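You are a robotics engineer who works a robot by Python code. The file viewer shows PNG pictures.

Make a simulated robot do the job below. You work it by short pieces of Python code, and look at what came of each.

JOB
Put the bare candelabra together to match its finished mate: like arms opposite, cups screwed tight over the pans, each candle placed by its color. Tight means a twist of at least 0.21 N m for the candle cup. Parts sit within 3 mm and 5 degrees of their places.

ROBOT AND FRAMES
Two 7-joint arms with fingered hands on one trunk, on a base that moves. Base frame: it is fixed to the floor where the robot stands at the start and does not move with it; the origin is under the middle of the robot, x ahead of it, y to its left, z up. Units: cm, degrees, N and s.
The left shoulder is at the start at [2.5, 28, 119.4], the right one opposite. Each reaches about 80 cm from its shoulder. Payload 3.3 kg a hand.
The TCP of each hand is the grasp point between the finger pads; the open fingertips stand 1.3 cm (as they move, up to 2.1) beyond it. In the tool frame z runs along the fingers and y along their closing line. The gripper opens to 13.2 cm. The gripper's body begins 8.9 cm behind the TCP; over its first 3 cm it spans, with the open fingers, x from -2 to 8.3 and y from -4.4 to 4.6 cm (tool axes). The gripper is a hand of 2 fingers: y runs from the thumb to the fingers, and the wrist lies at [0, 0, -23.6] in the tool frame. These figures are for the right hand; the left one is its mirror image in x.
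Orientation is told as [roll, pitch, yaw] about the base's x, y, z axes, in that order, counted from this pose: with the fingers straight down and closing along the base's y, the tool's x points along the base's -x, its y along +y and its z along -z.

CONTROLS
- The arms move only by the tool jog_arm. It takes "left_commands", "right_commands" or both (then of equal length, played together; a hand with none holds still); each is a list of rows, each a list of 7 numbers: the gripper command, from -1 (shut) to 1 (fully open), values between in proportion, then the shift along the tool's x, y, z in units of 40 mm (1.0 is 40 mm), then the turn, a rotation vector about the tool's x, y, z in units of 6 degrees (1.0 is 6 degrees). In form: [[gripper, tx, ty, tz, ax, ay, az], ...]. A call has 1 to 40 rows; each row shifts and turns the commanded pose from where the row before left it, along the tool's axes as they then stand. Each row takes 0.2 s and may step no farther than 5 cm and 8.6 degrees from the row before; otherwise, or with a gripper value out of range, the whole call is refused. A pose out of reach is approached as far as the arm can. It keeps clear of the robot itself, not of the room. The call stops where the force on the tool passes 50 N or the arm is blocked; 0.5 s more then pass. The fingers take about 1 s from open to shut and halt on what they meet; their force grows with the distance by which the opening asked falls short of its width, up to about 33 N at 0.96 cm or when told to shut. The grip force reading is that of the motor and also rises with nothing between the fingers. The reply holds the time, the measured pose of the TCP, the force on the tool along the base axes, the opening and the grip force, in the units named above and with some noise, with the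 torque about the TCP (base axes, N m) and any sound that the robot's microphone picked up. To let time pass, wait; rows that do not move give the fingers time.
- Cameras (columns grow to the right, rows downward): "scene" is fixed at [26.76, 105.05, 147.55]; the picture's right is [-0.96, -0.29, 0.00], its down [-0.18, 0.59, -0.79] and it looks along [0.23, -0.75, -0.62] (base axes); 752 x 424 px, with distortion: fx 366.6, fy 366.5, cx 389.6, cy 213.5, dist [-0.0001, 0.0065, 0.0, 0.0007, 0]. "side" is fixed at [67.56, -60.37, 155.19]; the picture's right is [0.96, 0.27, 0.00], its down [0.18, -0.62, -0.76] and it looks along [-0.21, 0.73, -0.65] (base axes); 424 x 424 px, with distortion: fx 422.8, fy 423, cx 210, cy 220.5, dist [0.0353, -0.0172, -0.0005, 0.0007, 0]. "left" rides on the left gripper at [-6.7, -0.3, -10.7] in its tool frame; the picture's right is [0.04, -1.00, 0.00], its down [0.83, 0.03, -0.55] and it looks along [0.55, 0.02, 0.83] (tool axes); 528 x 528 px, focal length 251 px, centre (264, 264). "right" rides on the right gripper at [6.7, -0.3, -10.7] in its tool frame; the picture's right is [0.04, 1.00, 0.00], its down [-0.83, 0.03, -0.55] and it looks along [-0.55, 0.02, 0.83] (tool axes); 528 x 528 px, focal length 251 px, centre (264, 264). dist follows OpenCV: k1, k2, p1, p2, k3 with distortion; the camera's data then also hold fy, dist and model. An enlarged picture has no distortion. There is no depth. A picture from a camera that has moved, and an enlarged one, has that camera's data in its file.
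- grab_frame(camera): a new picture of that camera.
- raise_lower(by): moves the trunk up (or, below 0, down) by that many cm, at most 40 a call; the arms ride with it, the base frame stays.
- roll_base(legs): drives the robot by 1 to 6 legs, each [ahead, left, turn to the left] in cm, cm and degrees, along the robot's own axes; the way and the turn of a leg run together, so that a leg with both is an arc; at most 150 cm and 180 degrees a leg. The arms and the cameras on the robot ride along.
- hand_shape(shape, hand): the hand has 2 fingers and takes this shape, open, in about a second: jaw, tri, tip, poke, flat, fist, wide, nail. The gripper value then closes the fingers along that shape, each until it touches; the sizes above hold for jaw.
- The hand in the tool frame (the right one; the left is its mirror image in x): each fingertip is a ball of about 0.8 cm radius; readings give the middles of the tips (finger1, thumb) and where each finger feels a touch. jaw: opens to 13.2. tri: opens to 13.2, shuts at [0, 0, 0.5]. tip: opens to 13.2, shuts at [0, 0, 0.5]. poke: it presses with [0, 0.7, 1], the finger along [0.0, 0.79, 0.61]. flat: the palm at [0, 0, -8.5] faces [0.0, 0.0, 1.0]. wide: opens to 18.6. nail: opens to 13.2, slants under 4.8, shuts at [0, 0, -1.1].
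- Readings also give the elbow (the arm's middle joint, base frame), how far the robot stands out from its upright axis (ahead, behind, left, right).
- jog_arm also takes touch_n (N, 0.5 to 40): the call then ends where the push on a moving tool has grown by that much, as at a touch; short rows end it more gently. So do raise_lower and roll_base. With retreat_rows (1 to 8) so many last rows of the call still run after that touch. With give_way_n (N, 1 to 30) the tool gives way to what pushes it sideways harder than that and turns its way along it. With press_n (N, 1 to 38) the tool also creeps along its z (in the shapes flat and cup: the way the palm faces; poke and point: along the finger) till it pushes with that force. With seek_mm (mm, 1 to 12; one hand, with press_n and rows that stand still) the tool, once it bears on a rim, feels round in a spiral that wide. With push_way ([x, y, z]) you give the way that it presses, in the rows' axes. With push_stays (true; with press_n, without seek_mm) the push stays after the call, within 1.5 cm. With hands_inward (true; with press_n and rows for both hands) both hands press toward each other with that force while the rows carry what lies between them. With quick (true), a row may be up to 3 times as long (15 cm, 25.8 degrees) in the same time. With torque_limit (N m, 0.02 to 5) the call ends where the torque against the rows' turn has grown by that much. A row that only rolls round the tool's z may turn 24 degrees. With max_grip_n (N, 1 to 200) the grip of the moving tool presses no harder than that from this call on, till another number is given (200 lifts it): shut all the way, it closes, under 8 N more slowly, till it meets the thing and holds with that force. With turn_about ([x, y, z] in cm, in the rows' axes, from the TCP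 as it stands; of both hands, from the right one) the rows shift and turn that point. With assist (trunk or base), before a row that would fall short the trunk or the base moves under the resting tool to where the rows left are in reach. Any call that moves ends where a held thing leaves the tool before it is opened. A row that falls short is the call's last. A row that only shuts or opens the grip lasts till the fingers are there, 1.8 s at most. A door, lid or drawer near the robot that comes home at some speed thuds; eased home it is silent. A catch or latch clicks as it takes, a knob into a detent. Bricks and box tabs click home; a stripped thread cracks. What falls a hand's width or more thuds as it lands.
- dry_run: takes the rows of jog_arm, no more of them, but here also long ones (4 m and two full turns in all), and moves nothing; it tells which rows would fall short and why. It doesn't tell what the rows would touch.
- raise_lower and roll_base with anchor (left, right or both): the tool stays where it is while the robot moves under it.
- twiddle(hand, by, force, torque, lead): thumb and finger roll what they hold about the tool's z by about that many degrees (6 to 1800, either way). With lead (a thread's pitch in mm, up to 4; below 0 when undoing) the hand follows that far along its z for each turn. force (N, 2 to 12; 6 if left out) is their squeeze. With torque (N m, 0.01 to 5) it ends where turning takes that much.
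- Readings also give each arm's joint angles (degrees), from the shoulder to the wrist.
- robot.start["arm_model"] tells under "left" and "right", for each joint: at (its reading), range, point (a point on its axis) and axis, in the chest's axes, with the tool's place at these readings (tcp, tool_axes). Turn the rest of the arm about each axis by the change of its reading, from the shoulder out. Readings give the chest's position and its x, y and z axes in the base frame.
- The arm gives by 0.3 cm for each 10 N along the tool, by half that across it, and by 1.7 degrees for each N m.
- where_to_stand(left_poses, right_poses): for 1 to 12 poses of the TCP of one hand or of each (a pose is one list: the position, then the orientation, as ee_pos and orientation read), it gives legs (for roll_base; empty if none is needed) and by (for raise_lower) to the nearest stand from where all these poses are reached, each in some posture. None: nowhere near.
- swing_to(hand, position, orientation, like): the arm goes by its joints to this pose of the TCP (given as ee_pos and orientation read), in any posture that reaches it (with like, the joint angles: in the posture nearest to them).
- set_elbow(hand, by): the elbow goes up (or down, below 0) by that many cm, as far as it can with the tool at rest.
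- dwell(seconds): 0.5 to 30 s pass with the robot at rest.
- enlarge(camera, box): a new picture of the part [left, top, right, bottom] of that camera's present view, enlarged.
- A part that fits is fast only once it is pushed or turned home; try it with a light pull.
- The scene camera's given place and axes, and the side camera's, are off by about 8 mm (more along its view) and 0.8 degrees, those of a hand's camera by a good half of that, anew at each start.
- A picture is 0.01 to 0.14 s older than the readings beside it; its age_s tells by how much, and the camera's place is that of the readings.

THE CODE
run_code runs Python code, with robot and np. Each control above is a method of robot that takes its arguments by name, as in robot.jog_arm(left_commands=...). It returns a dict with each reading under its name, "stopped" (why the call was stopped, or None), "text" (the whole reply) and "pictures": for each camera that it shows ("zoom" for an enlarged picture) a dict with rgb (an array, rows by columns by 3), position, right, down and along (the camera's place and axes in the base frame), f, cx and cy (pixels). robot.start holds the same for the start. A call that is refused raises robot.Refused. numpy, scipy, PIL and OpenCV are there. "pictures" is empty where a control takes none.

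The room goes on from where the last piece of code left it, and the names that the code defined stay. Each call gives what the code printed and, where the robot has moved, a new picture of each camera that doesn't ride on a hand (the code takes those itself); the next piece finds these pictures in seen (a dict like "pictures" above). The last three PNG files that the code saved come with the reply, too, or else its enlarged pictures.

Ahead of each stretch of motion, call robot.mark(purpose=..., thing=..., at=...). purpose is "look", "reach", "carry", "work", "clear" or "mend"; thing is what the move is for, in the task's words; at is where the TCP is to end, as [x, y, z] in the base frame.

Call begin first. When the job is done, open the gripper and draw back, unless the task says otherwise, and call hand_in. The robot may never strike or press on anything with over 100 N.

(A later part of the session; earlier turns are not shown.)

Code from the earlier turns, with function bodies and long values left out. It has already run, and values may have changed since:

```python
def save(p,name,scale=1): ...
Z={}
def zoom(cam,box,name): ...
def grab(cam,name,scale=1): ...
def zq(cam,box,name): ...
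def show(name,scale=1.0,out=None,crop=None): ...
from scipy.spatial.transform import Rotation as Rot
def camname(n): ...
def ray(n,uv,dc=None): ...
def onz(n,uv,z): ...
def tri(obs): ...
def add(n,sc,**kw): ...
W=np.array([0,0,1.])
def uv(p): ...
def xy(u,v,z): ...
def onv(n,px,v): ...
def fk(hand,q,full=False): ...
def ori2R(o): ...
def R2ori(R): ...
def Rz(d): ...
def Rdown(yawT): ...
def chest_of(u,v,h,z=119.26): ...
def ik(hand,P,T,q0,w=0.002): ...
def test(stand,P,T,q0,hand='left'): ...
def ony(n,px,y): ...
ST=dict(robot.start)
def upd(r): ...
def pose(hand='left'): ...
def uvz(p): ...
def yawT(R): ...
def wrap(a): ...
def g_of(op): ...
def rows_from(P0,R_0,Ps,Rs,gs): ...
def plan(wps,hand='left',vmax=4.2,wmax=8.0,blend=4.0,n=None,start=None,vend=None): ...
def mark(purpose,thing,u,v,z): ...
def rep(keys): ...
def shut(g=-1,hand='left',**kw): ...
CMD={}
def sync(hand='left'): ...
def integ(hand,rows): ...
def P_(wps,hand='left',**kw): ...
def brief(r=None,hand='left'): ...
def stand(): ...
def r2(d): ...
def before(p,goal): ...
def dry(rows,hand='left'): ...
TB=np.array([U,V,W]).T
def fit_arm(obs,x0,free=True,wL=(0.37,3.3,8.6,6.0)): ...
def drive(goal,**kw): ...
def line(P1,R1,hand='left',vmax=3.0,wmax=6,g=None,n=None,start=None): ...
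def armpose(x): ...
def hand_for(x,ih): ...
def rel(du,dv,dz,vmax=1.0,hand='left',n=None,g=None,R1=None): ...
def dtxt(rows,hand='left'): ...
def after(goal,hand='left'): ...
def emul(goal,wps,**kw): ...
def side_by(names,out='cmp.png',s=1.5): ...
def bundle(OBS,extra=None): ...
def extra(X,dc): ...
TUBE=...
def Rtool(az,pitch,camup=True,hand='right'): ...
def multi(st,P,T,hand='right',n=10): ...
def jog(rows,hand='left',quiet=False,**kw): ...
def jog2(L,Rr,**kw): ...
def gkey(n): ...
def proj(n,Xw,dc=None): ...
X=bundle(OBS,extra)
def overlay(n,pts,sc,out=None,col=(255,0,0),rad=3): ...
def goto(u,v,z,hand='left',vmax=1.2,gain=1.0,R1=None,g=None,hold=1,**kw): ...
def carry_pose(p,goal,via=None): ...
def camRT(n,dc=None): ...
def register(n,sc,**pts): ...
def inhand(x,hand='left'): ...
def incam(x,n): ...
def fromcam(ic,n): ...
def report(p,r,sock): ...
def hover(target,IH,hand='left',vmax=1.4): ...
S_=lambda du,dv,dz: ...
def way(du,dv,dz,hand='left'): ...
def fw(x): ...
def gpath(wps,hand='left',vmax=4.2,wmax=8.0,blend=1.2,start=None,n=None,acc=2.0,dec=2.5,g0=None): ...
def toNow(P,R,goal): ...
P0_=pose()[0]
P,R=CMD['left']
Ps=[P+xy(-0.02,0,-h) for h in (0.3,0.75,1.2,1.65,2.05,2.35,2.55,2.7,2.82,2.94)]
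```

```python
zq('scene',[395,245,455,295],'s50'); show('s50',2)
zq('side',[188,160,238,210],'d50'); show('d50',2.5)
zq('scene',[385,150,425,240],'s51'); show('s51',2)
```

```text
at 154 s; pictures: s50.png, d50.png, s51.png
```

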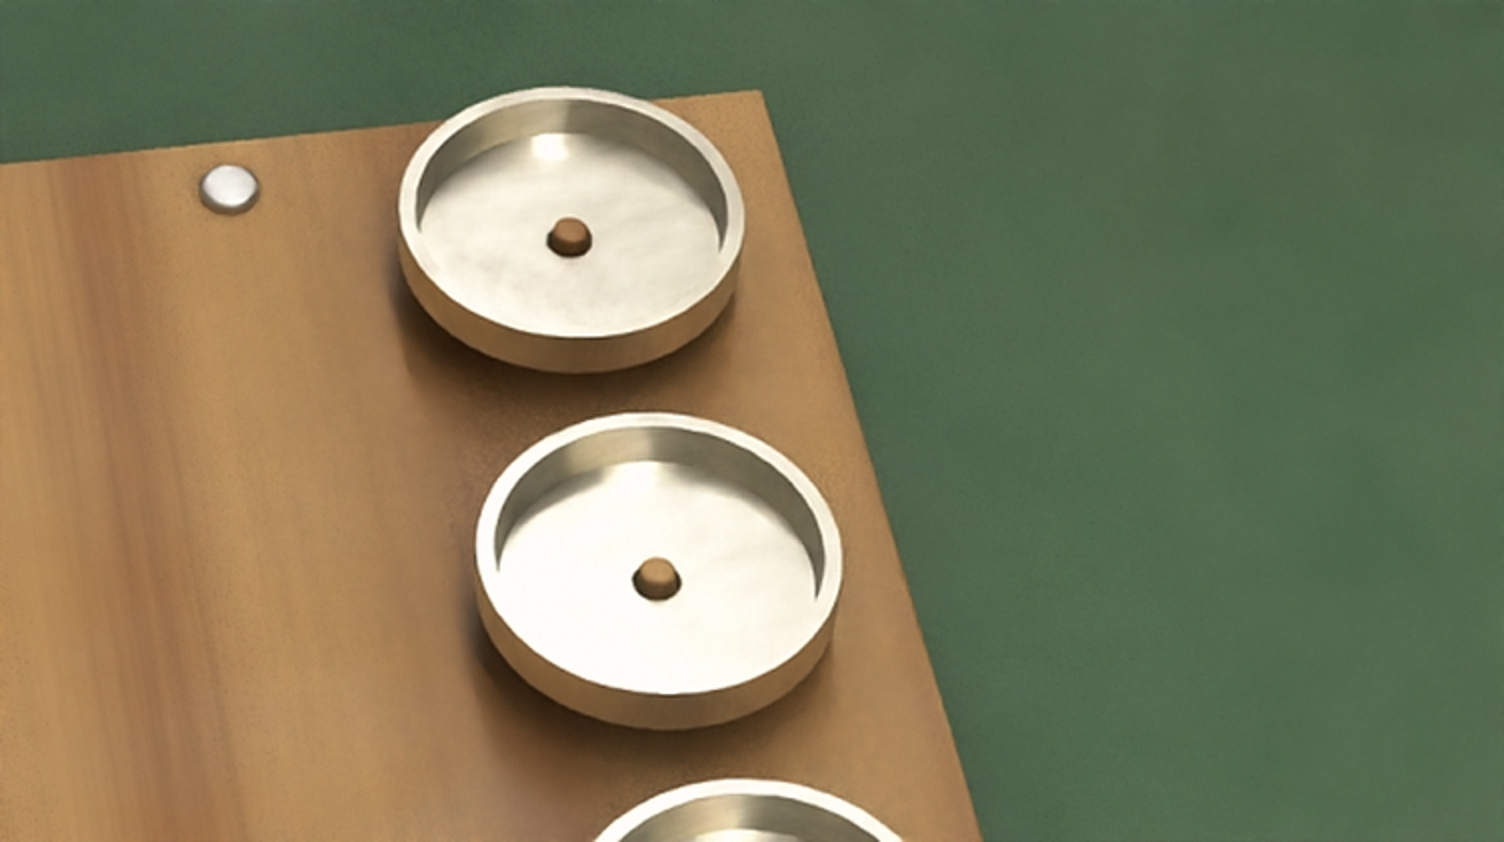

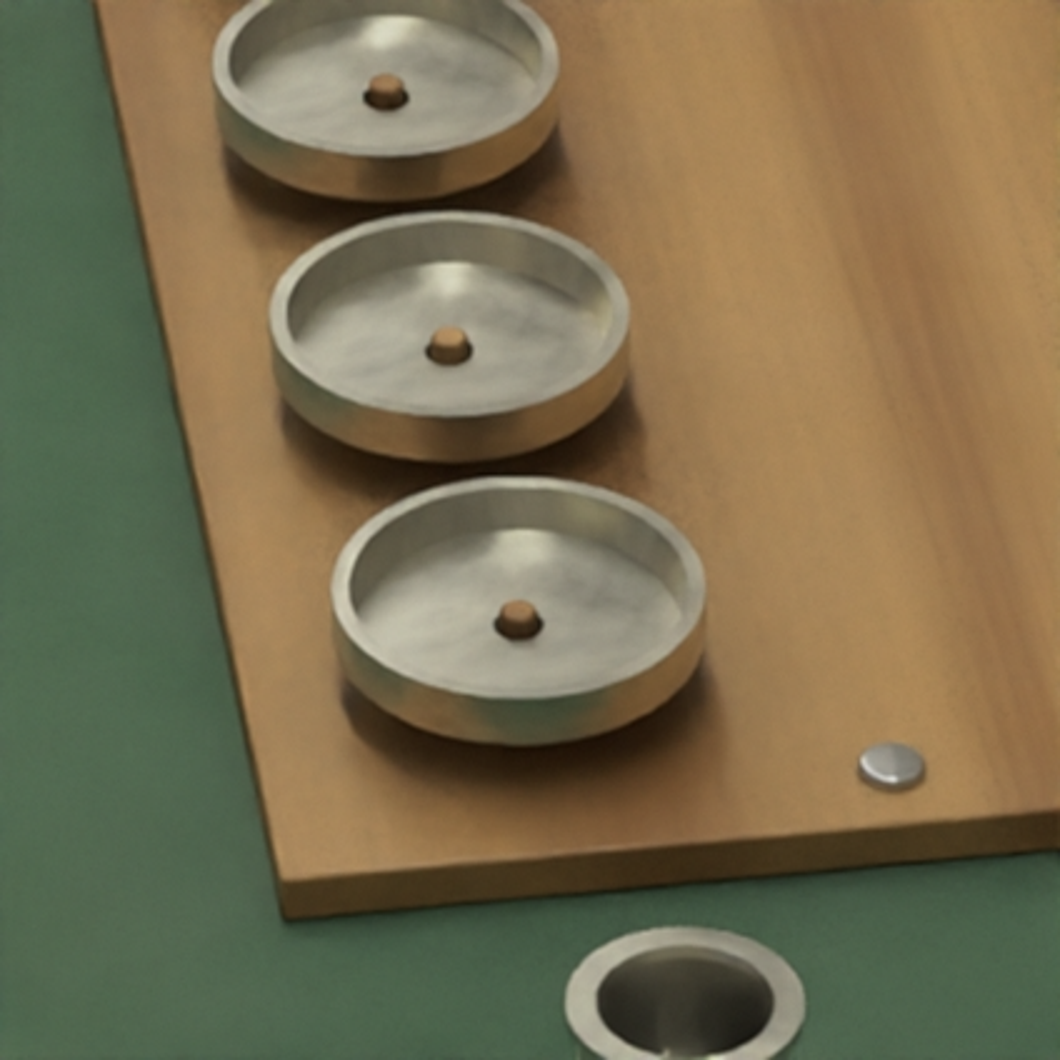

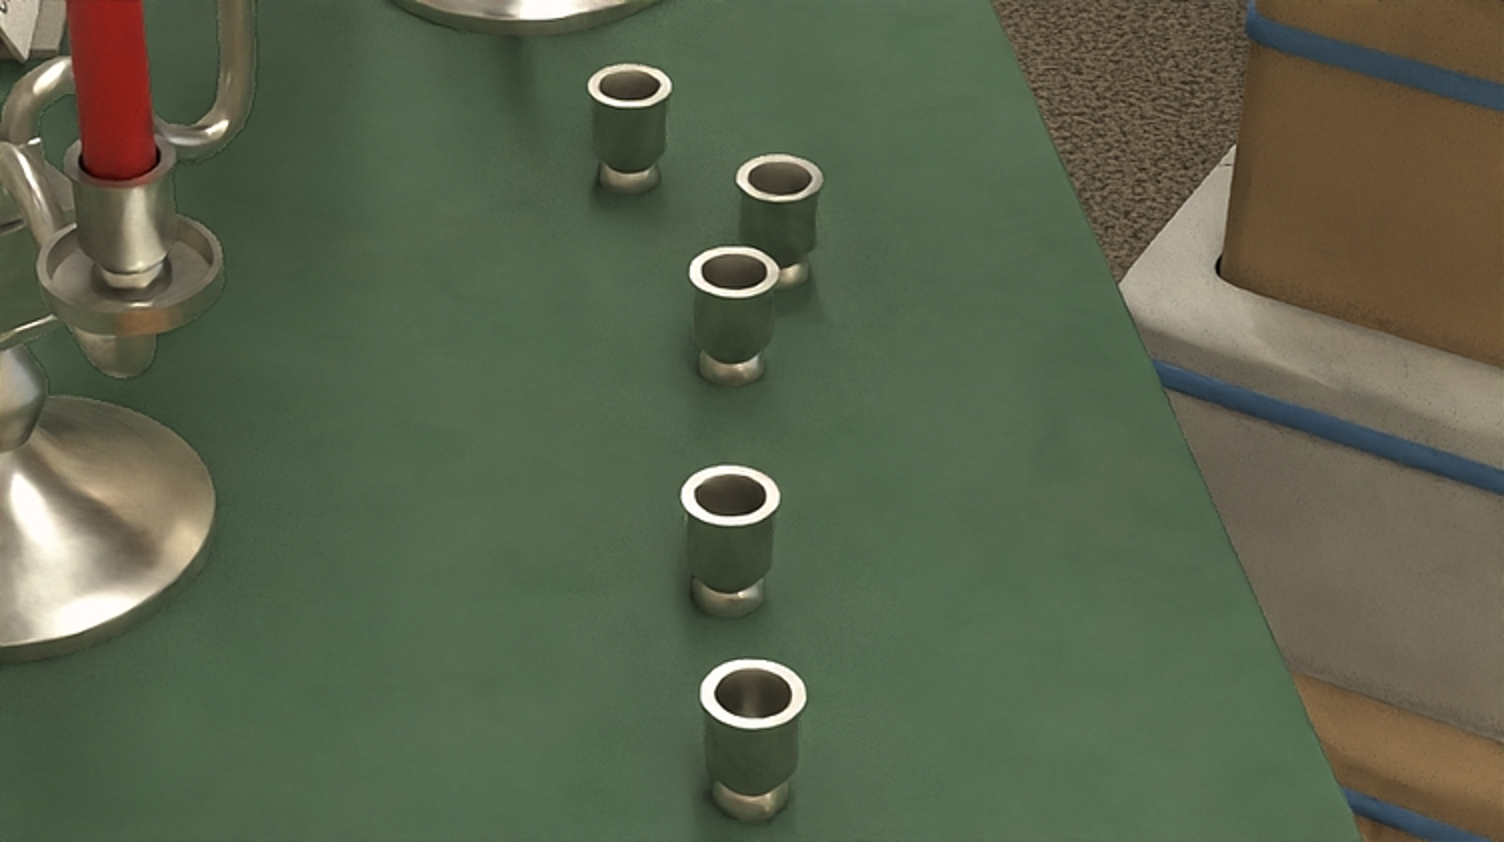

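```python
STUD={'front':np.array([42.9,-46.35,95.7]),'right':np.array([53.7,-56.83,91.5]),'left':np.array([53.5,-35.65,91.5]),'back':np.array([64.15,-46.25,95.7]),'centre':np.array([53.58,-46.22,99.35])}
def RL(az,p=60): return Rtool(az,p,True,'left')
def chain(G,wps,**kw):
    st=after(G)
    rows=gpath(wps,start=st,vmax=kw.get('vmax',11),wmax=kw.get('wmax',22),blend=0.3,acc=0.5,dec=0.5)
    return len(rows),dtxt(rows)[:150]
P,R=CMD['left']
for G in [(14,-25,-10),(16,-28,-5),(14,-22,-20),(16,-30,0),(15,-20,-15)]:
    st=after(G); 
    w0=[(st[0]+xy(-3,3,12),Rz(-40)@st[1],0),(xy(52,-25,104),Rdown(70),0),(xy(52,5,95),RL(20,70),0)]
    a=chain(G,w0+[(xy(52.2,20,78.5),RL(40),0),(xy(52.2,48,78.5),RL(45),0)])
    b=chain(G,w0+[(xy(52,-20,104),RL(-35),0),(xy(*STUD['back']),RL(-50),0),(xy(*STUD['right']),RL(-55),0),(xy(*STUD['front']),RL(-55),0)])
    print(G,a,'\n     ',b)
```

```text
(14, -25, -10) (14, 'every row is in reach') 
      (18, 'left hand would fall short: row 10, 11, 12, 15, 16, 17, 18 (row 10: joint 3, 4 at its end (1 is at the shoulder); short by 0.6 cm and 6.0 degrees; no ')
(16, -28, -5) (14, 'every row is in reach') 
      (18, 'left hand would fall short: row 10, 11, 12, 15, 16, 17, 18 (row 10: joint 3, 4 at its end (1 is at the shoulder); short by 0.7 cm and 3.0 degrees; no ')
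(14, -22, -20) (14, 'left hand would fall short: row 9, 10, 11, 12, 13, 14 (row 9: joint 3, 4 at its end (1 is at the shoulder); short by 7.1 cm and 12.0 degrees; another ') 
      (17, 'left hand would fall short: row 9, 10, 11, 15, 16, 17 (row 9: joint 3, 4 at its end (1 is at the shoulder); short by 7.2 cm and 19.0 degrees; the last')
(16, -30, 0) (15, 'every row is in reach') 
      (18, "left hand would fall short: row 15, 16, 17, 18 (row 15: the arm would meet the robot's body; short by 4.5 cm and 2.0 degrees; the last pose is in reac")
(15, -20, -15) (14, 'left hand would fall short: row 9, 10, 11, 12, 13, 14 (row 9: joint 3, 4 at its end (1 is at the shoulder); short by 2.4 cm and 4.0 degrees; another p') 
      (18, 'left hand would fall short: row 9, 10, 11, 12, 15, 16, 17, 18 (row 9: joint 4 at its end (1 is at the shoulder); short by 0.7 cm and 1.0 degrees; no c')
at 154 s; pictures: scene, side
```

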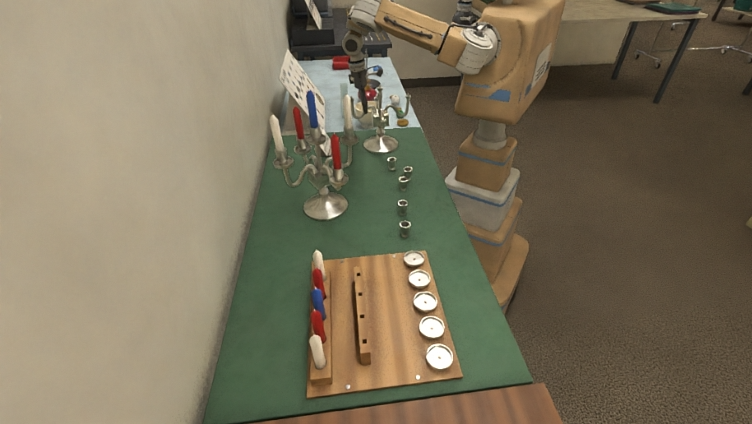

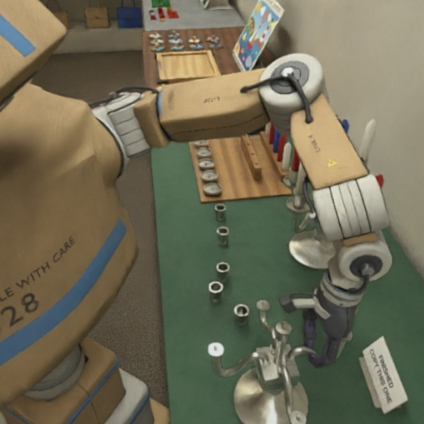

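```python
def toolpt(n,px,x=-1.1):
    p=Z[n]; t,d=ray(n,px)
    Rc=np.array([p['right'],p['down'],p['along']]).T
    Ct=np.array([[0.04,-1,0],[0.83,0.03,-0.55],[0.55,0.02,0.83]]).T
    dt=Ct@(Rc.T@d); o=np.array([-6.7,-0.3,-10.7]); return (o+dt*(x-o[0])/dt[0]).round(1)
for n,pp in [('l50',[(353,499),(240,598),(685,498),(840,578),(230,930),(850,920)]),('l55',[(405,495),(290,587),(632,497),(793,572)])]:
    print(n,[toolpt(n,np.array(q)/2,-1.15).tolist() for q in pp])
for G in [(12.5,-34,-36),(12.5,-33,-30)]:
    st=after(G)
    w0=[(st[0]+xy(-3,3,12),Rz(-40)@st[1],0),(xy(52,-35,104),Rdown(60),0),(xy(52,-33,104),RL(-20),0)]
    for k,az in [('right',-45),('back',-30),('left',-45),('front',-70),('centre',-45)]:
        print(G,k,chain(G,w0+[(xy(*STUD[k])+W*6,RL(az),0),(xy(*STUD[k]),RL(az),0)]))
for G in [(13,-14,-10),(13,-8,-14)]:
    st=after(G)
    w0=[(st[0]+xy(-3,3,12),Rz(-40)@st[1],0),(xy(52,0,104),Rdown(70),0),(xy(52,10,95),RL(40,70),0)]
    print(G,chain(G,w0+[(xy(52.2,20,78.5),RL(42),0),(xy(52.2,48,78.5),RL(42),0),(xy(50,5,103),RL(10),0)]))
```

```text
l50 [[-1.1, 3.9, -0.9], [-1.1, 4.9, -4.2], [-1.1, -3.5, -1.3], [-1.1, -5.4, -4.1], [-1.1, 2.7, -8.9], [-1.1, -3.0, -8.9]]
l55 [[-1.1, 2.7, -0.8], [-1.1, 4.1, -4.0], [-1.1, -2.4, -1.2], [-1.1, -4.7, -3.9]]
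(12.5, -34, -36) right (13, 'left hand would fall short: row 10 (row 10: joint 1, 4 at its end (1 is at the shoulder); short by 0.3 cm and 17.0 degrees; another posture of the arm')
(12.5, -34, -36) back (12, 'left hand would fall short: row 9, 10 (row 9: joint 4 at its end (1 is at the shoulder); short by 0.1 cm and 3.0 degrees; another posture of the arm r')
(12.5, -34, -36) left (12, 'left hand would fall short: row 10, 11, 12 (row 10: joint 1, 4 at its end (1 is at the shoulder); short by 0.5 cm and 14.0 degrees; the last pose is i')
(12.5, -34, -36) front (13, 'left hand would fall short: row 10, 11, 12, 13 (row 10: joint 1, 4 at its end (1 is at the shoulder); short by 0.4 cm and 18.0 degrees; another postur')
(12.5, -34, -36) centre (12, 'left hand would fall short: row 10, 11 (row 10: joint 4 at its end (1 is at the shoulder); short by 0.4 cm and 17.0 degrees; another posture of the ar')
(12.5, -33, -30) right (13, 'every row is in reach')
(12.5, -33, -30) back (12, 'every row is in reach')
(12.5, -33, -30) left (12, 'every row is in reach')
(12.5, -33, -30) front (13, 'every row is in reach')
(12.5, -33, -30) centre (12, 'every row is in reach')
(13, -14, -10) (17, 'left hand would fall short: row 15, 16, 17 (row 15: joint 3, 4 at its end (1 is at the shoulder); short by 3.7 cm and 2.0 degrees; the last pose is in')
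(13, -8, -14) (17, 'left hand would fall short: row 15, 16, 17 (row 15: joint 4, 5 at its end (1 is at the shoulder); short by 10.3 cm and 7.0 degrees; another posture of')
at 154 s; pictures: scene, side
```

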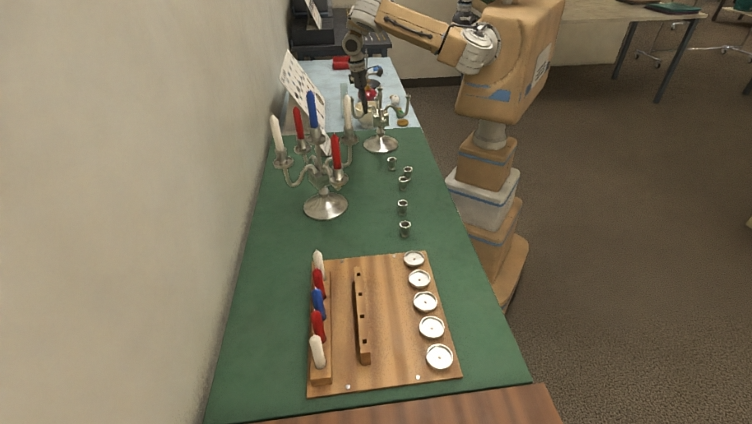

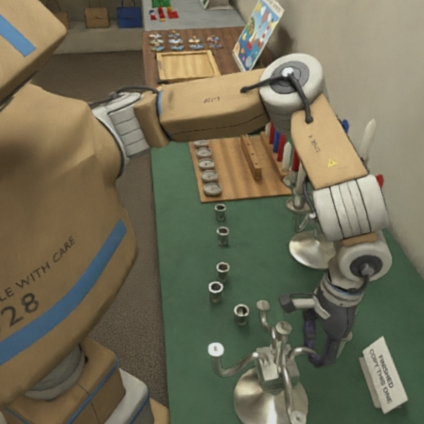

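```python
PANV=[19.95,26.95,33.95,40.95,47.95]
def trip(v,k,az,az0=40):
    s=xy(*STUD[k])
    return [(xy(52.2,v,85),RL(az0),0),(xy(52.2,v,78.5),RL(az0),0),(xy(52.2,v-2,86),RL(az0),0),(xy(53,-10,98),RL(-5),0),(s+xy(0,10,8),RL(az+10),0),(s+W*3,RL(az),0),(s,RL(az),0),(s+xy(0,5,9),RL(az),0),(xy(53,-10,100),RL(-5),0)]
for G,jobs in [((6,-36,-8),[(0,'right',-45),(1,'back',-35),(2,'front',-50)]),((6,-35,-12),[(0,'right',-45),(1,'back',-35),(2,'front',-50)]),((6,-27,-8),[(3,'left',-45),(4,'centre',-45)]),((7,-31,-8),[(0,'right',-45),(1,'back',-35),(2,'front',-50),(3,'left',-45),(4,'centre',-45)])]:
    st=after(G)
    w0=[(st[0]+xy(-3,3,12),Rz(-40)@st[1],0),(xy(52,-10,104),Rdown(70),0),(xy(52,5,95),RL(40,70),0)]
    for i,k,az in jobs:
        print(G,i,k,chain(G,w0+trip(PANV[i],k,az),vmax=9,wmax=22))
```

```text
(6, -36, -8) 0 right (27, "left hand would fall short: row 21, 22 (row 21: the arm would meet the robot's body; short by 6.1 cm and 5.0 degrees; another posture of the arm reach")
(6, -36, -8) 1 back (27, 'every row is in reach')
(6, -36, -8) 2 front (28, 'every row is in reach')
(6, -35, -12) 0 right (27, "left hand would fall short: row 21, 22 (row 21: the arm would meet the robot's body; short by 3.9 cm and 3.0 degrees; another posture of the arm reach")
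(6, -35, -12) 1 back (27, 'every row is in reach')
(6, -35, -12) 2 front (28, 'every row is in reach')
(6, -27, -8) 3 left (27, 'every row is in reach')
(6, -27, -8) 4 centre (31, "left hand would fall short: row 26, 27 (row 26: the arm would meet the robot's body; short by 5.2 cm and 4.0 degrees; another posture of the arm reach")
(7, -31, -8) 0 right (27, "left hand would fall short: row 20, 21, 22, 23 (row 20: the arm would meet the robot's body; short by 5.3 cm and 5.0 degrees; another posture of the a")
(7, -31, -8) 1 back (27, "left hand would fall short: row 22, 23 (row 22: the arm would meet the robot's body; short by 7.3 cm and 6.0 degrees; another posture of the arm reach")
(7, -31, -8) 2 front (28, 'every row is in reach')
(7, -31, -8) 3 left (27, 'every row is in reach')
(7, -31, -8) 4 centre (31, 'every row is in reach')
at 154 s; pictures: scene, side
```

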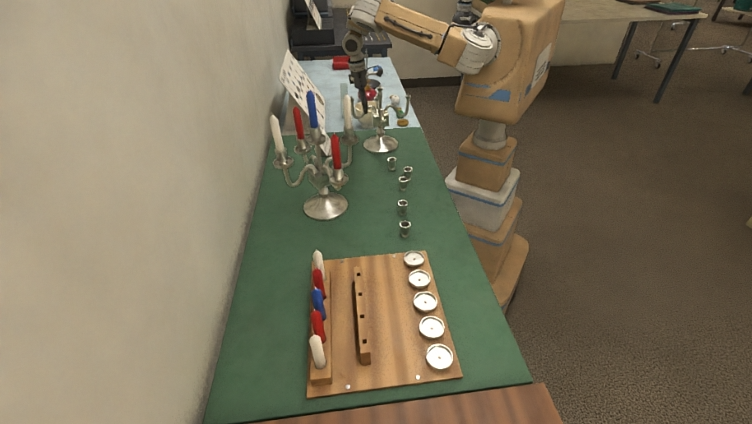

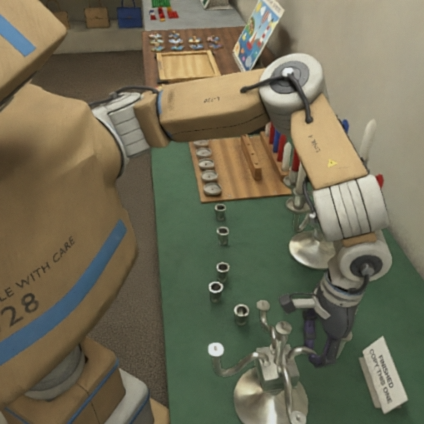

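```python
for G,jobs in [((8,-39,-12),[(0,'right',-45),(1,'back',-35),(2,'front',-50)]),((8,-41,-10),[(0,'right',-45),(1,'back',-35),(2,'front',-50)]),((8,-38,-16),[(0,'right',-45),(1,'back',-35)])]:
    st=after(G)
    w0=[(st[0]+xy(-3,3,12),Rz(-40)@st[1],0),(xy(52,-12,104),Rdown(70),0),(xy(52,5,95),RL(40,70),0)]
    for i,k,az in jobs:
        print(G,i,k,chain(G,w0+trip(PANV[i],k,az),vmax=9,wmax=22))
# ---- clearance model (table frame spheres)
def seg(a,b,r,n=None):
    a=np.array(a,float);b=np.array(b,float); n=n or max(2,int(np.linalg.norm(b-a)/(0.7*r))+1)
    return [np.r_[a+(b-a)*t,r] for t in np.linspace(0,1,n)]
def ring(c,R_,r,n=16): return [np.r_[c[0]+R_*np.cos(a),c[1]+R_*np.sin(a),c[2],r] for a in np.linspace(0,2*np.pi,n,endpoint=False)]
def hand_spheres(op,hand='left'):
    t=op/2+0.8; d=min(7.5,t+1.55-0.11*op); m=min(7.2,4.35+0.26*op); S=[]
    for s in (1,-1):
        S+=seg((0,s*t,0.5),(0,s*d,-1.1),0.82)+seg((0,s*d,-1.1),(0,s*m,-4.1),1.15)+seg((0,s*m,-4.1),(0,s*3.0,-9.5),1.3)
    S+=seg((0,-2.3,-10.8),(0,2.3,-10.8),2.3)+seg((0,0,-14),(0,0,-24),4.2)
    sx=-1 if hand=='left' else 1
    S+=[np.array([sx*6.9,0,-10.8,1.9])]+seg((sx*3,0,-12),(sx*6.5,0,-11.5),1.0)
    return np.array(S)
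STATE={k:0 for k in STUD}   # 0 bare, 1 pan, 2 cup, 3 candle
LOOSE={'cups':['C1','C2','C3','C4','C5'],'pans':[0,1,2,3,4],'candles':['K1','K2','K3','K4','K5']}
def obstacles(skip=()):
    O={}
    hub=np.array([53.57,-46.25])
    O['stem']=seg((*hub,89),(*hub,98.3),0.95)+seg((*hub,86),(*hub,86.1),4.2,2)
    for k,s in STUD.items():
        L=ring(s-[0,0,.3],0.9,0.4,10)+seg(s,s+[0,0,0.9],0.3)
        if STATE[k]>=1: L+=ring(s+[0,0,.42],2.15,0.45,24)
        if STATE[k]>=2: L+=seg(s+[0,0,1.5],s+[0,0,3.2],1.45)
        if STATE[k]>=3: L+=seg(s+[0,0,4],s+[0,0,13.9],0.97)
        O['top_'+k]=L
        if k!='centre':
            e=(s[:2]-hub)/np.linalg.norm(s[:2]-hub); T=[np.r_[hub+e*(2+x),89.66+h] for x,h in TUBE]+[s-[0,0,1]]
            O['tube_'+k]=sum([seg(a,b,0.57) for a,b in zip(T,T[1:])],[])
    M=[]
    for k in ['M0','M1','M2','M3','M4']:
        p=uvz(X[k]); M+=seg(p-[0,0,1],p-[0,0,11],1.1)+seg(p-[0,0,11],p-[0,0,22],2.7)
    O['model']=M
    for k in LOOSE['cups']:
        p=uvz(X[k]); O[k]=seg(p-[0,0,1.2],p-[0,0,3],1.5)
    for i in LOOSE['pans']: O['P%d'%i]=ring((52.2,PANV[i],78.02),2.13,0.45,24)
    for k in LOOSE['candles']:
        p=uvz(X[k]); O[k]=seg(p-[0,0,1],p-[0,0,11],0.97)
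    O['rack']=seg((67.15,24,80.2),(67.15,47,80.2),1.5)
    return {k:np.array(v) for k,v in O.items() if k not in skip}
def clear_poses(poses,skip=(),hand='left',held=None,top=4):
    O=obstacles(skip); best={k:99 for k in O}
    for P,R,op in poses:
        H=hand_spheres(op,hand)
        if held is not None: H=np.vstack([H,held])
        C=(TB.T@(P[:,None]+R@H[:,:3].T)).T
        for k,o in O.items():
            d=(np.linalg.norm(C[:,None]-o[None,:,:3],axis=2)-H[:,3:4]-o[None,:,3]).min(); best[k]=min(best[k],d)
    return [(k,round(float(v),1)) for k,v in sorted(best.items(),key=lambda a:a[1])[:top]]
def clear_rows(rows,start=None,hand='left',op=None,**kw):
    P,R=start or CMD[hand]; poses=[]
    for r in rows:
        for s in range(3):
            P=P+R@np.array(r[1:4])*4/3; R=R@Rot.from_rotvec(np.radians(np.array(r[4:7])*2)).as_matrix()
            poses.append((P,R,op if op is not None else (r[0]+1)*6.6))
    return clear_poses(poses,hand=hand,**kw)
def clear_drive(goal,start=None,hand='left',op=3,**kw):
    s=stand(); P,R=start or CMD[hand]; poses=[]; th=goal[2]-s[2]
    d=r2(-s[2])@(np.array(goal[:2])-s[:2])
    if abs(th)>0.7: a=np.radians(th); d=r2(-th/2)@d*(a/2)/np.sin(a/2)
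    p=s[:2].copy(); N=24
    for i in range(N):
        p=p+r2(s[2]+th*(i+.5)/N)@d/N; Rr=Rz(th*(i+1)/N)
        poses.append((Rr@(P-xy(s[0],s[1],0))+xy(p[0],p[1],0),Rr@R,op))
    return clear_poses(poses,hand=hand,**kw)
for k,az in [('right',-45),('back',-30),('back',-20),('front',-50),('left',-45),('centre',-45)]:
    R=RL(az); print(k,az,clear_poses([(xy(*STUD[k])+W*0.42-0.5*R[:,2],R,op) for op in (5.1,6.5)],skip=('top_'+k,)))
R=RL(42); print(clear_poses([(xy(52.2,PANV[1],78.02)-0.5*R[:,2],R,op) for op in (5.1,6.5)],skip=('P1',)))
```

```text
(8, -39, -12) 0 right (27, 'every row is in reach')
(8, -39, -12) 1 back (27, 'every row is in reach')
(8, -39, -12) 2 front (28, 'left hand would fall short: row 20, 21, 22, 27 (row 20: joint 3, 4 at its end (1 is at the shoulder); short by 9.1 cm and 10.0 degrees; another postur')
(8, -41, -10) 0 right (27, 'every row is in reach')
(8, -41, -10) 1 back (27, 'every row is in reach')
(8, -41, -10) 2 front (28, 'left hand would fall short: row 20, 21 (row 20: joint 3, 4 at its end (1 is at the shoulder); short by 5.7 cm and 6.0 degrees; another posture of the ')
(8, -38, -16) 0 right (27, 'left hand would fall short: row 8, 9, 10, 11, 12, 13, 14, 16, 27 (row 8: joint 3, 5 at its end (1 is at the shoulder); short by 1.4 cm and 3.0 degrees')
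(8, -38, -16) 1 back (27, 'left hand would fall short: row 8, 9, 10, 11, 12, 13, 14, 15, 16, 17 (row 8: joint 3, 5 at its end (1 is at the shoulder); short by 0.5 cm and 1.0 deg')
right -45 [('tube_right', 1.9), ('top_centre', 2.3), ('stem', 2.6), ('tube_back', 4.0)]
back -30 [('tube_back', 2.2), ('top_centre', 4.0), ('stem', 4.6), ('tube_right', 7.2)]
back -20 [('tube_back', 2.2), ('top_centre', 4.6), ('stem', 5.3), ('tube_right', 7.8)]
front -50 [('tube_front', 2.2), ('top_centre', 6.0), ('stem', 6.2), ('tube_left', 7.1)]
left -45 [('tube_left', 2.2), ('stem', 5.1), ('tube_front', 6.1), ('top_front', 6.8)]
centre -45 [('stem', 1.9), ('tube_front', 6.3), ('tube_left', 6.4), ('tube_back', 6.4)]
[('P0', 0.6), ('P2', 1.4), ('P3', 7.9), ('rack', 9.7)]
at 154 s; pictures: scene, side
```

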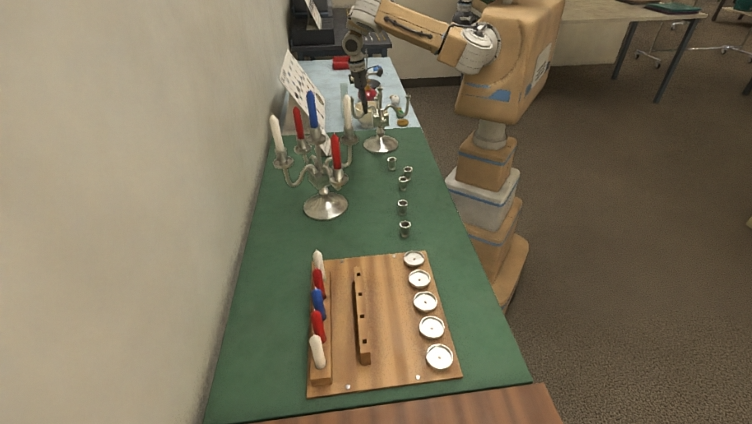

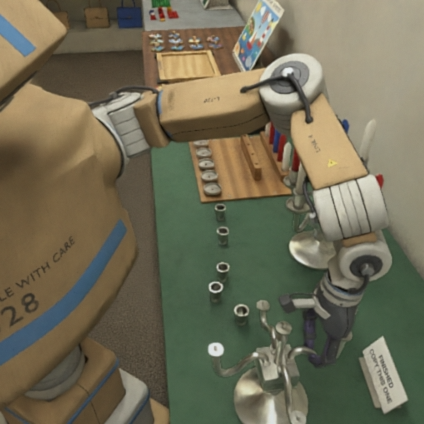

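```python
SA=(7.5,-39.5,-10)
P,R=CMD['left']
mark('clear','arm (high, last)',58.5,-44,103.5)
jog([[g_of(2.0),0,0,0,0,0,0],[g_of(3.2),0,0,0,0,0,0]],quiet=True)
rows=gpath([(P+xy(0.3,0,6.5),R,g_of(3.5),3.0),(xy(58.5,-44,103.5),Rdown(140),g_of(4.5))])
print(clear_rows(rows,skip=('tube_back',)))
if dry(rows):
    jog(rows)
    print(clear_drive(SA,op=4.5))
zq('scene',[345,80,415,130],'s52'); show('s52',1.5)
```

```text
[('top_centre', 1.3), ('stem', 2.6), ('top_back', 3.2), ('tube_left', 4.2)]
t=158.3 stop=None uvz=[ 58.37 -44.07 103.5 ] cmd=[ 58.5 -44.  103.5] yaw=140.4 tilt=[ 0.1 -0.3] F=[ 0.1  0.2 -0.4] Tq=[-0.03  0.   -0.04] op=4.29 gf=0.1 q=[ 133.   19. -125.   96.  -68.   36.   70.] elb=[ 54. -23. 137.] base=[ 12.35 -35.43 -38.5 ]
[('top_centre', 3.0), ('stem', 3.8), ('top_back', 8.1), ('tube_back', 9.2)]
at 158 s; pictures: scene, side, s52.png
```

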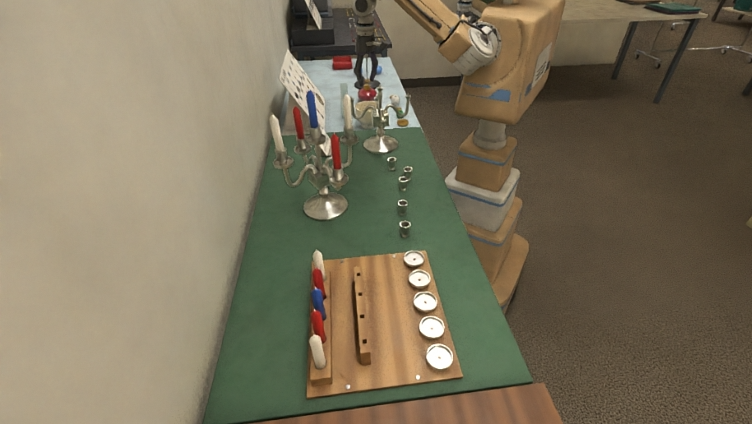

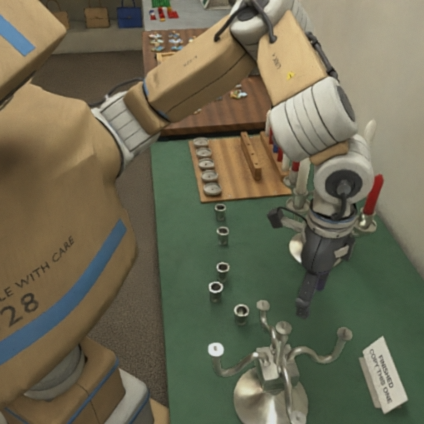

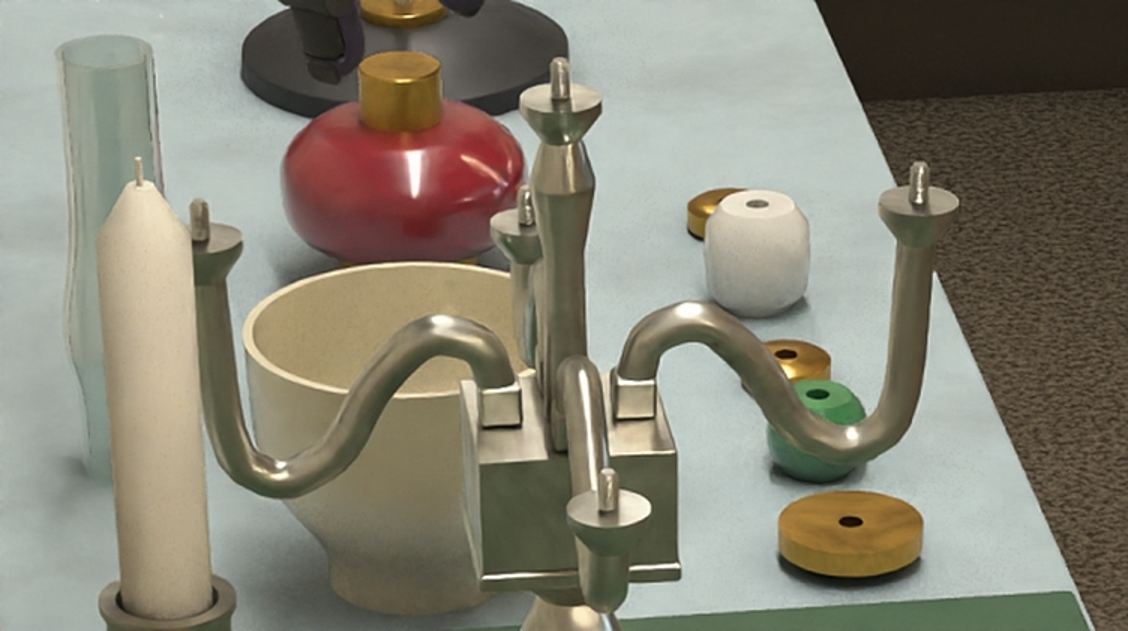

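```python
zq('side',[200,290,360,424],'d52'); show('d52',3)
mark('reach','pan 1',52.0,19.8,78.45)
drive(SA)
AZ0=42; R1=RL(AZ0)
def pan_pick(i): return xy(52.25,PANV[i],78.02)-0.5*R1[:,2]
Pp=pan_pick(0)
rows=gpath([(xy(52,-5,99),Rdown(115),g_of(6.0)),(Pp+xy(0,-3,9),RL(50,64),g_of(6.8)),(Pp+W*2.6,R1,g_of(6.8),3.0)])
print(len(rows),clear_rows(rows))
if dry(rows):
    jog(rows+[[rows[-1][0],0,0,0,0,0,0]])
    grab('left','l60',2)
```

```text
t=160.1 stop=None uvz=[ 51.98 -25.07 103.43] cmd=[ 52.06 -24.95 103.43] yaw=169.4 tilt=[ 0.4 -0.2] F=[-0.2 -0.5  0. ] Tq=[ 0.    0.   -0.03] op=4.29 gf=0.3 q=[ 133.   19. -125.   96.  -68.   36.   70.] elb=[ 38.  -9. 137.] base=[  7.42 -39.54  -9.4 ]
21 [('P0', 2.0), ('P1', 2.2), ('C1', 6.5), ('model', 7.7)]
t=165.4 stop=None uvz=[52.18 19.72 81.25] cmd=[52.06 19.78 81.05] yaw=42.3 tilt=[ 20.2 -22.6] F=[-0.6  0.4  0.2] Tq=[-0.03 -0.02 -0.03] op=6.73 gf=0.0 q=[ 104.   86. -131.   95.  -44.  -28. -124.] elb=[ 24.  15. 118.] base=[  7.42 -39.54  -9.4 ]
at 165 s; pictures: scene, side, d52.png, l60.png
```

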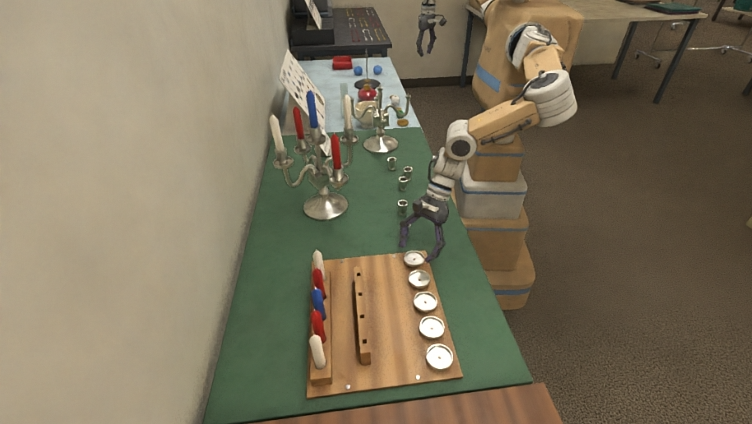

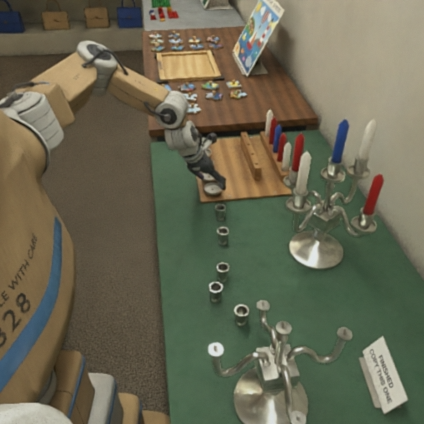

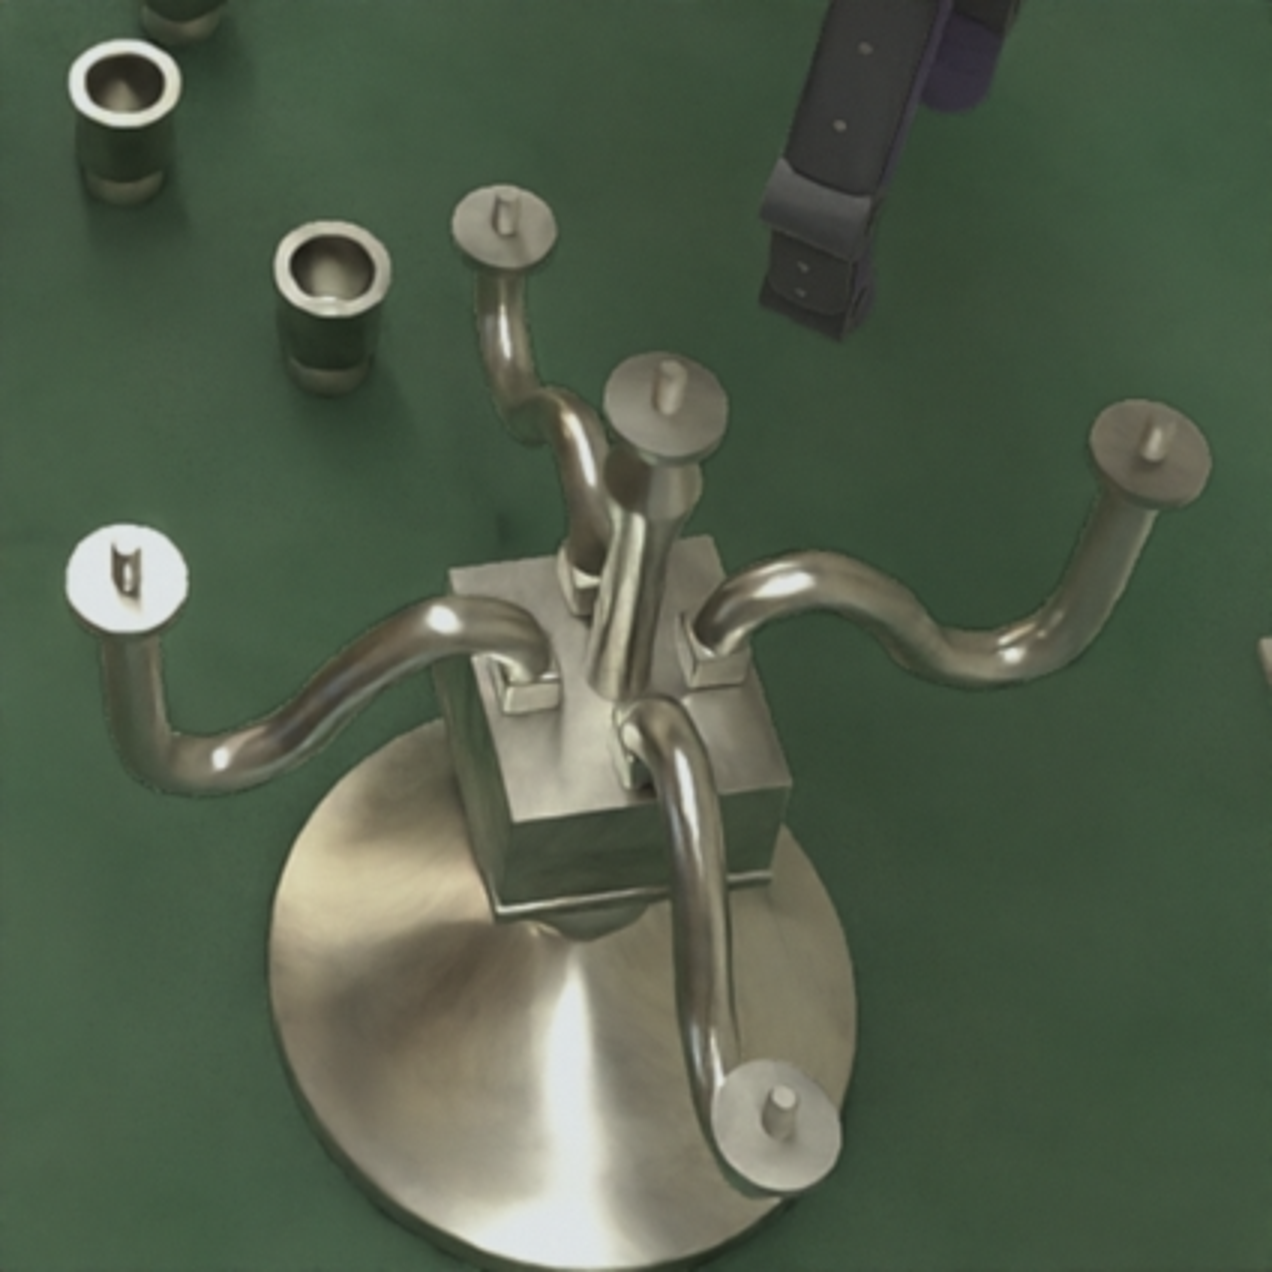

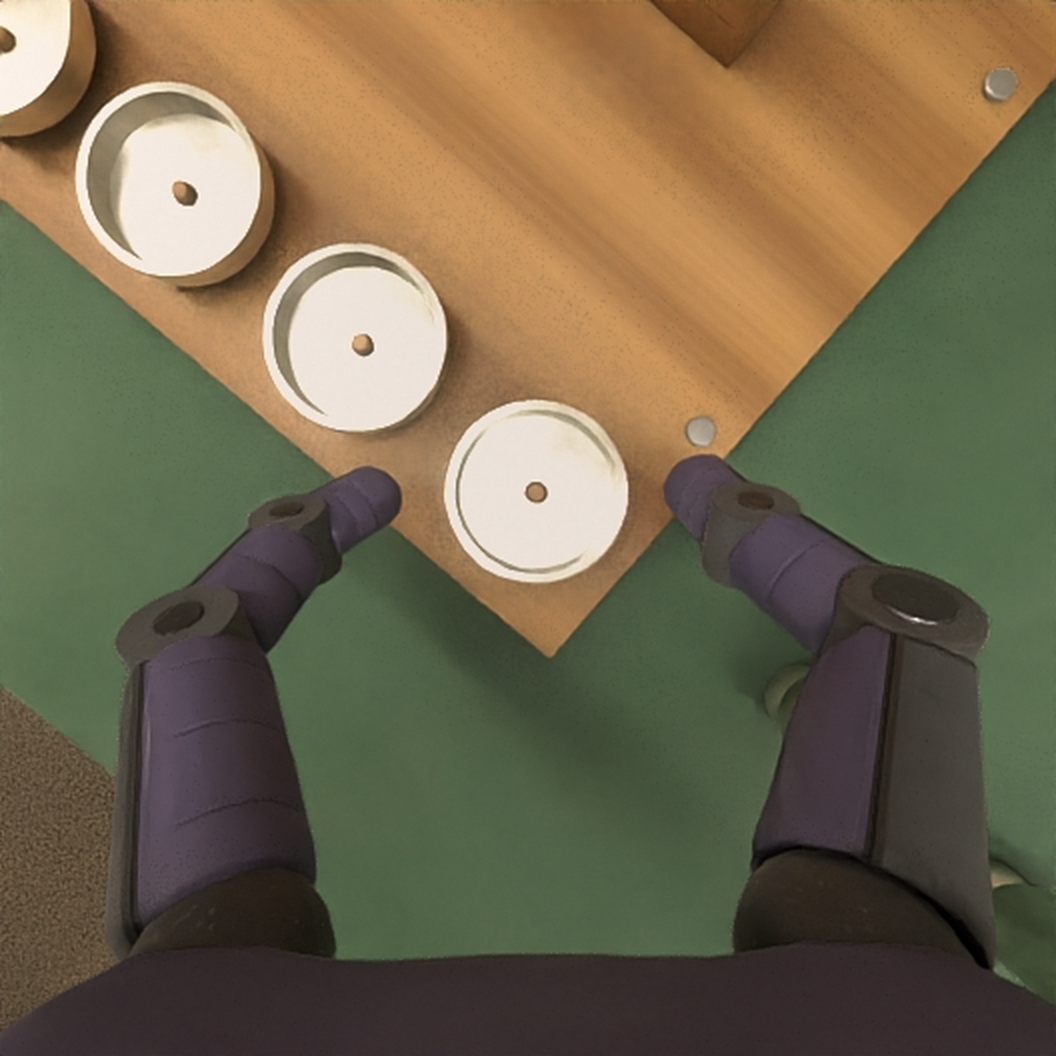

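```python
print('peg1',uv(onz('l60',np.array((536,492))/2,78.0)),'rim',uv(onz('l60',np.array((536,491))/2,78.45)),'peg2',uv(onz('l60',np.array((361,344))/2,78.0)),'peg3',uv(onz('l60',np.array((180,189))/2,78.0)))
print('rim d',np.linalg.norm(onz('l60',np.array((444,491))/2,78.45)-onz('l60',np.array((628,491))/2,78.45)))
P,R=pose(); print([uv(P+R@np.array(t)) for t in ST['left_fingertips']])
register('d52',3,H0a=(792,783),H0b=(512,821),H0c=(449,571),H0d=(710,536),S0=(671,370))
register('s52',1.5,H0d=(479,463),H0c=(677,452),H0a=(461,381),S0=(559,60))
dd={'front':((127,579),(919,201),(125,548),(920,164)),'left':((504,227),(609,508),(506,197),(609,471)),'centre':((666,407),(560,99),(671,370),(559,60)),'back':((1150,453),(203,238),(1161,425),(199,201)),'right':((777,1126),(527,222),(784,1098),(525,187))}
for k,(a,b,c_,d_) in dd.items():
    D=uvz(tri([('d52',np.array(a)/3),('s52',np.array(b)/1.5)])); T=uvz(tri([('d52',np.array(c_)/3),('s52',np.array(d_)/1.5)])); print(k,D.round(2),T.round(2),(T-D).round(2))
    STUD[k]=D
```

```text
peg1 [52.24 19.91 78.  ] rim [52.26 19.92 78.45] peg2 [52.22 26.8  78.  ] peg3 [52.23 33.79 78.  ]
rim d 5.432071956671825
[array([49.66, 22.94, 80.77]), array([55.21, 16.85, 80.83])]
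view shift uvz [ 0.04  0.01 -0.  ] [ 0.01 -0.01 -0.01] res [0.5 0.3 0.7 0.4 0.  0.2 0.5 0.3 0.3 0.2]
view shift uvz [-0.02  0.01  0.01] [ 0.   -0.02  0.04] res [0.7 0.2 0.4 0.  0.7 0.1 0.4 0.3]
front [ 42.88 -46.29  95.71] [ 42.85 -46.3   96.83] [-0.03 -0.01  1.11]
left [ 53.5  -35.68  91.53] [ 53.47 -35.68  92.64] [-0.03  0.    1.11]
centre [ 53.54 -46.28  99.33] [ 53.54 -46.24 100.48] [-0.    0.05  1.15]
back [ 64.16 -46.41  95.74] [ 64.17 -46.47  96.82] [ 0.01 -0.06  1.08]
right [ 53.6  -56.88  91.5 ] [ 53.61 -56.88  92.64] [0.01 0.   1.13]
at 165 s; pictures: none, as the robot has not moved
```

```python
def pick_pan(c,force=10):
    Pt=xy(c[0],c[1],78.02)-0.5*CMD['left'][1][:,2]
    goto(*uvz(Pt),vmax=1.4,gain=0.5,g=g_of(6.2),quiet=True)
    P,R=pose(); e=uvz(P-Pt); print('err',e.round(2))
    if abs(e[2])<0.17 and np.linalg.norm(e[:2])<0.22:
        r=shut(-1,max_grip_n=force); return True
    return False
ok=pick_pan((52.25,19.92))
zq('left',[190,170,350,330],'l61'); show('l61',1.5)
zq('scene',[390,238,440,278],'s53'); show('s53',1.5)
```

```text
err [-0.1   0.12  0.04]
t=167.8 stop=None uvz=[51.97 19.86 78.5 ] cmd=[52.01 19.78 78.35] yaw=42.2 tilt=[ 20.1 -22.5] F=[ 0.7 -1.2  0.5] Tq=[-0.01  0.   -0.02] op=4.74 gf=10.3 q=[  93.   83. -128.   92.  -37.  -27. -124.] elb=[ 25.  15. 118.] base=[  7.42 -39.54  -9.4 ]
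   | left_mean force: [-0.07, -0.15, 0.04] | left_touch: [[0.02, 2.51, 0.5], [-0.03, -2.73, 0.42]] | right_mean force: [0.09, -0.14, 0.08]
at 168 s; pictures: scene, side, l61.png, s53.png
```

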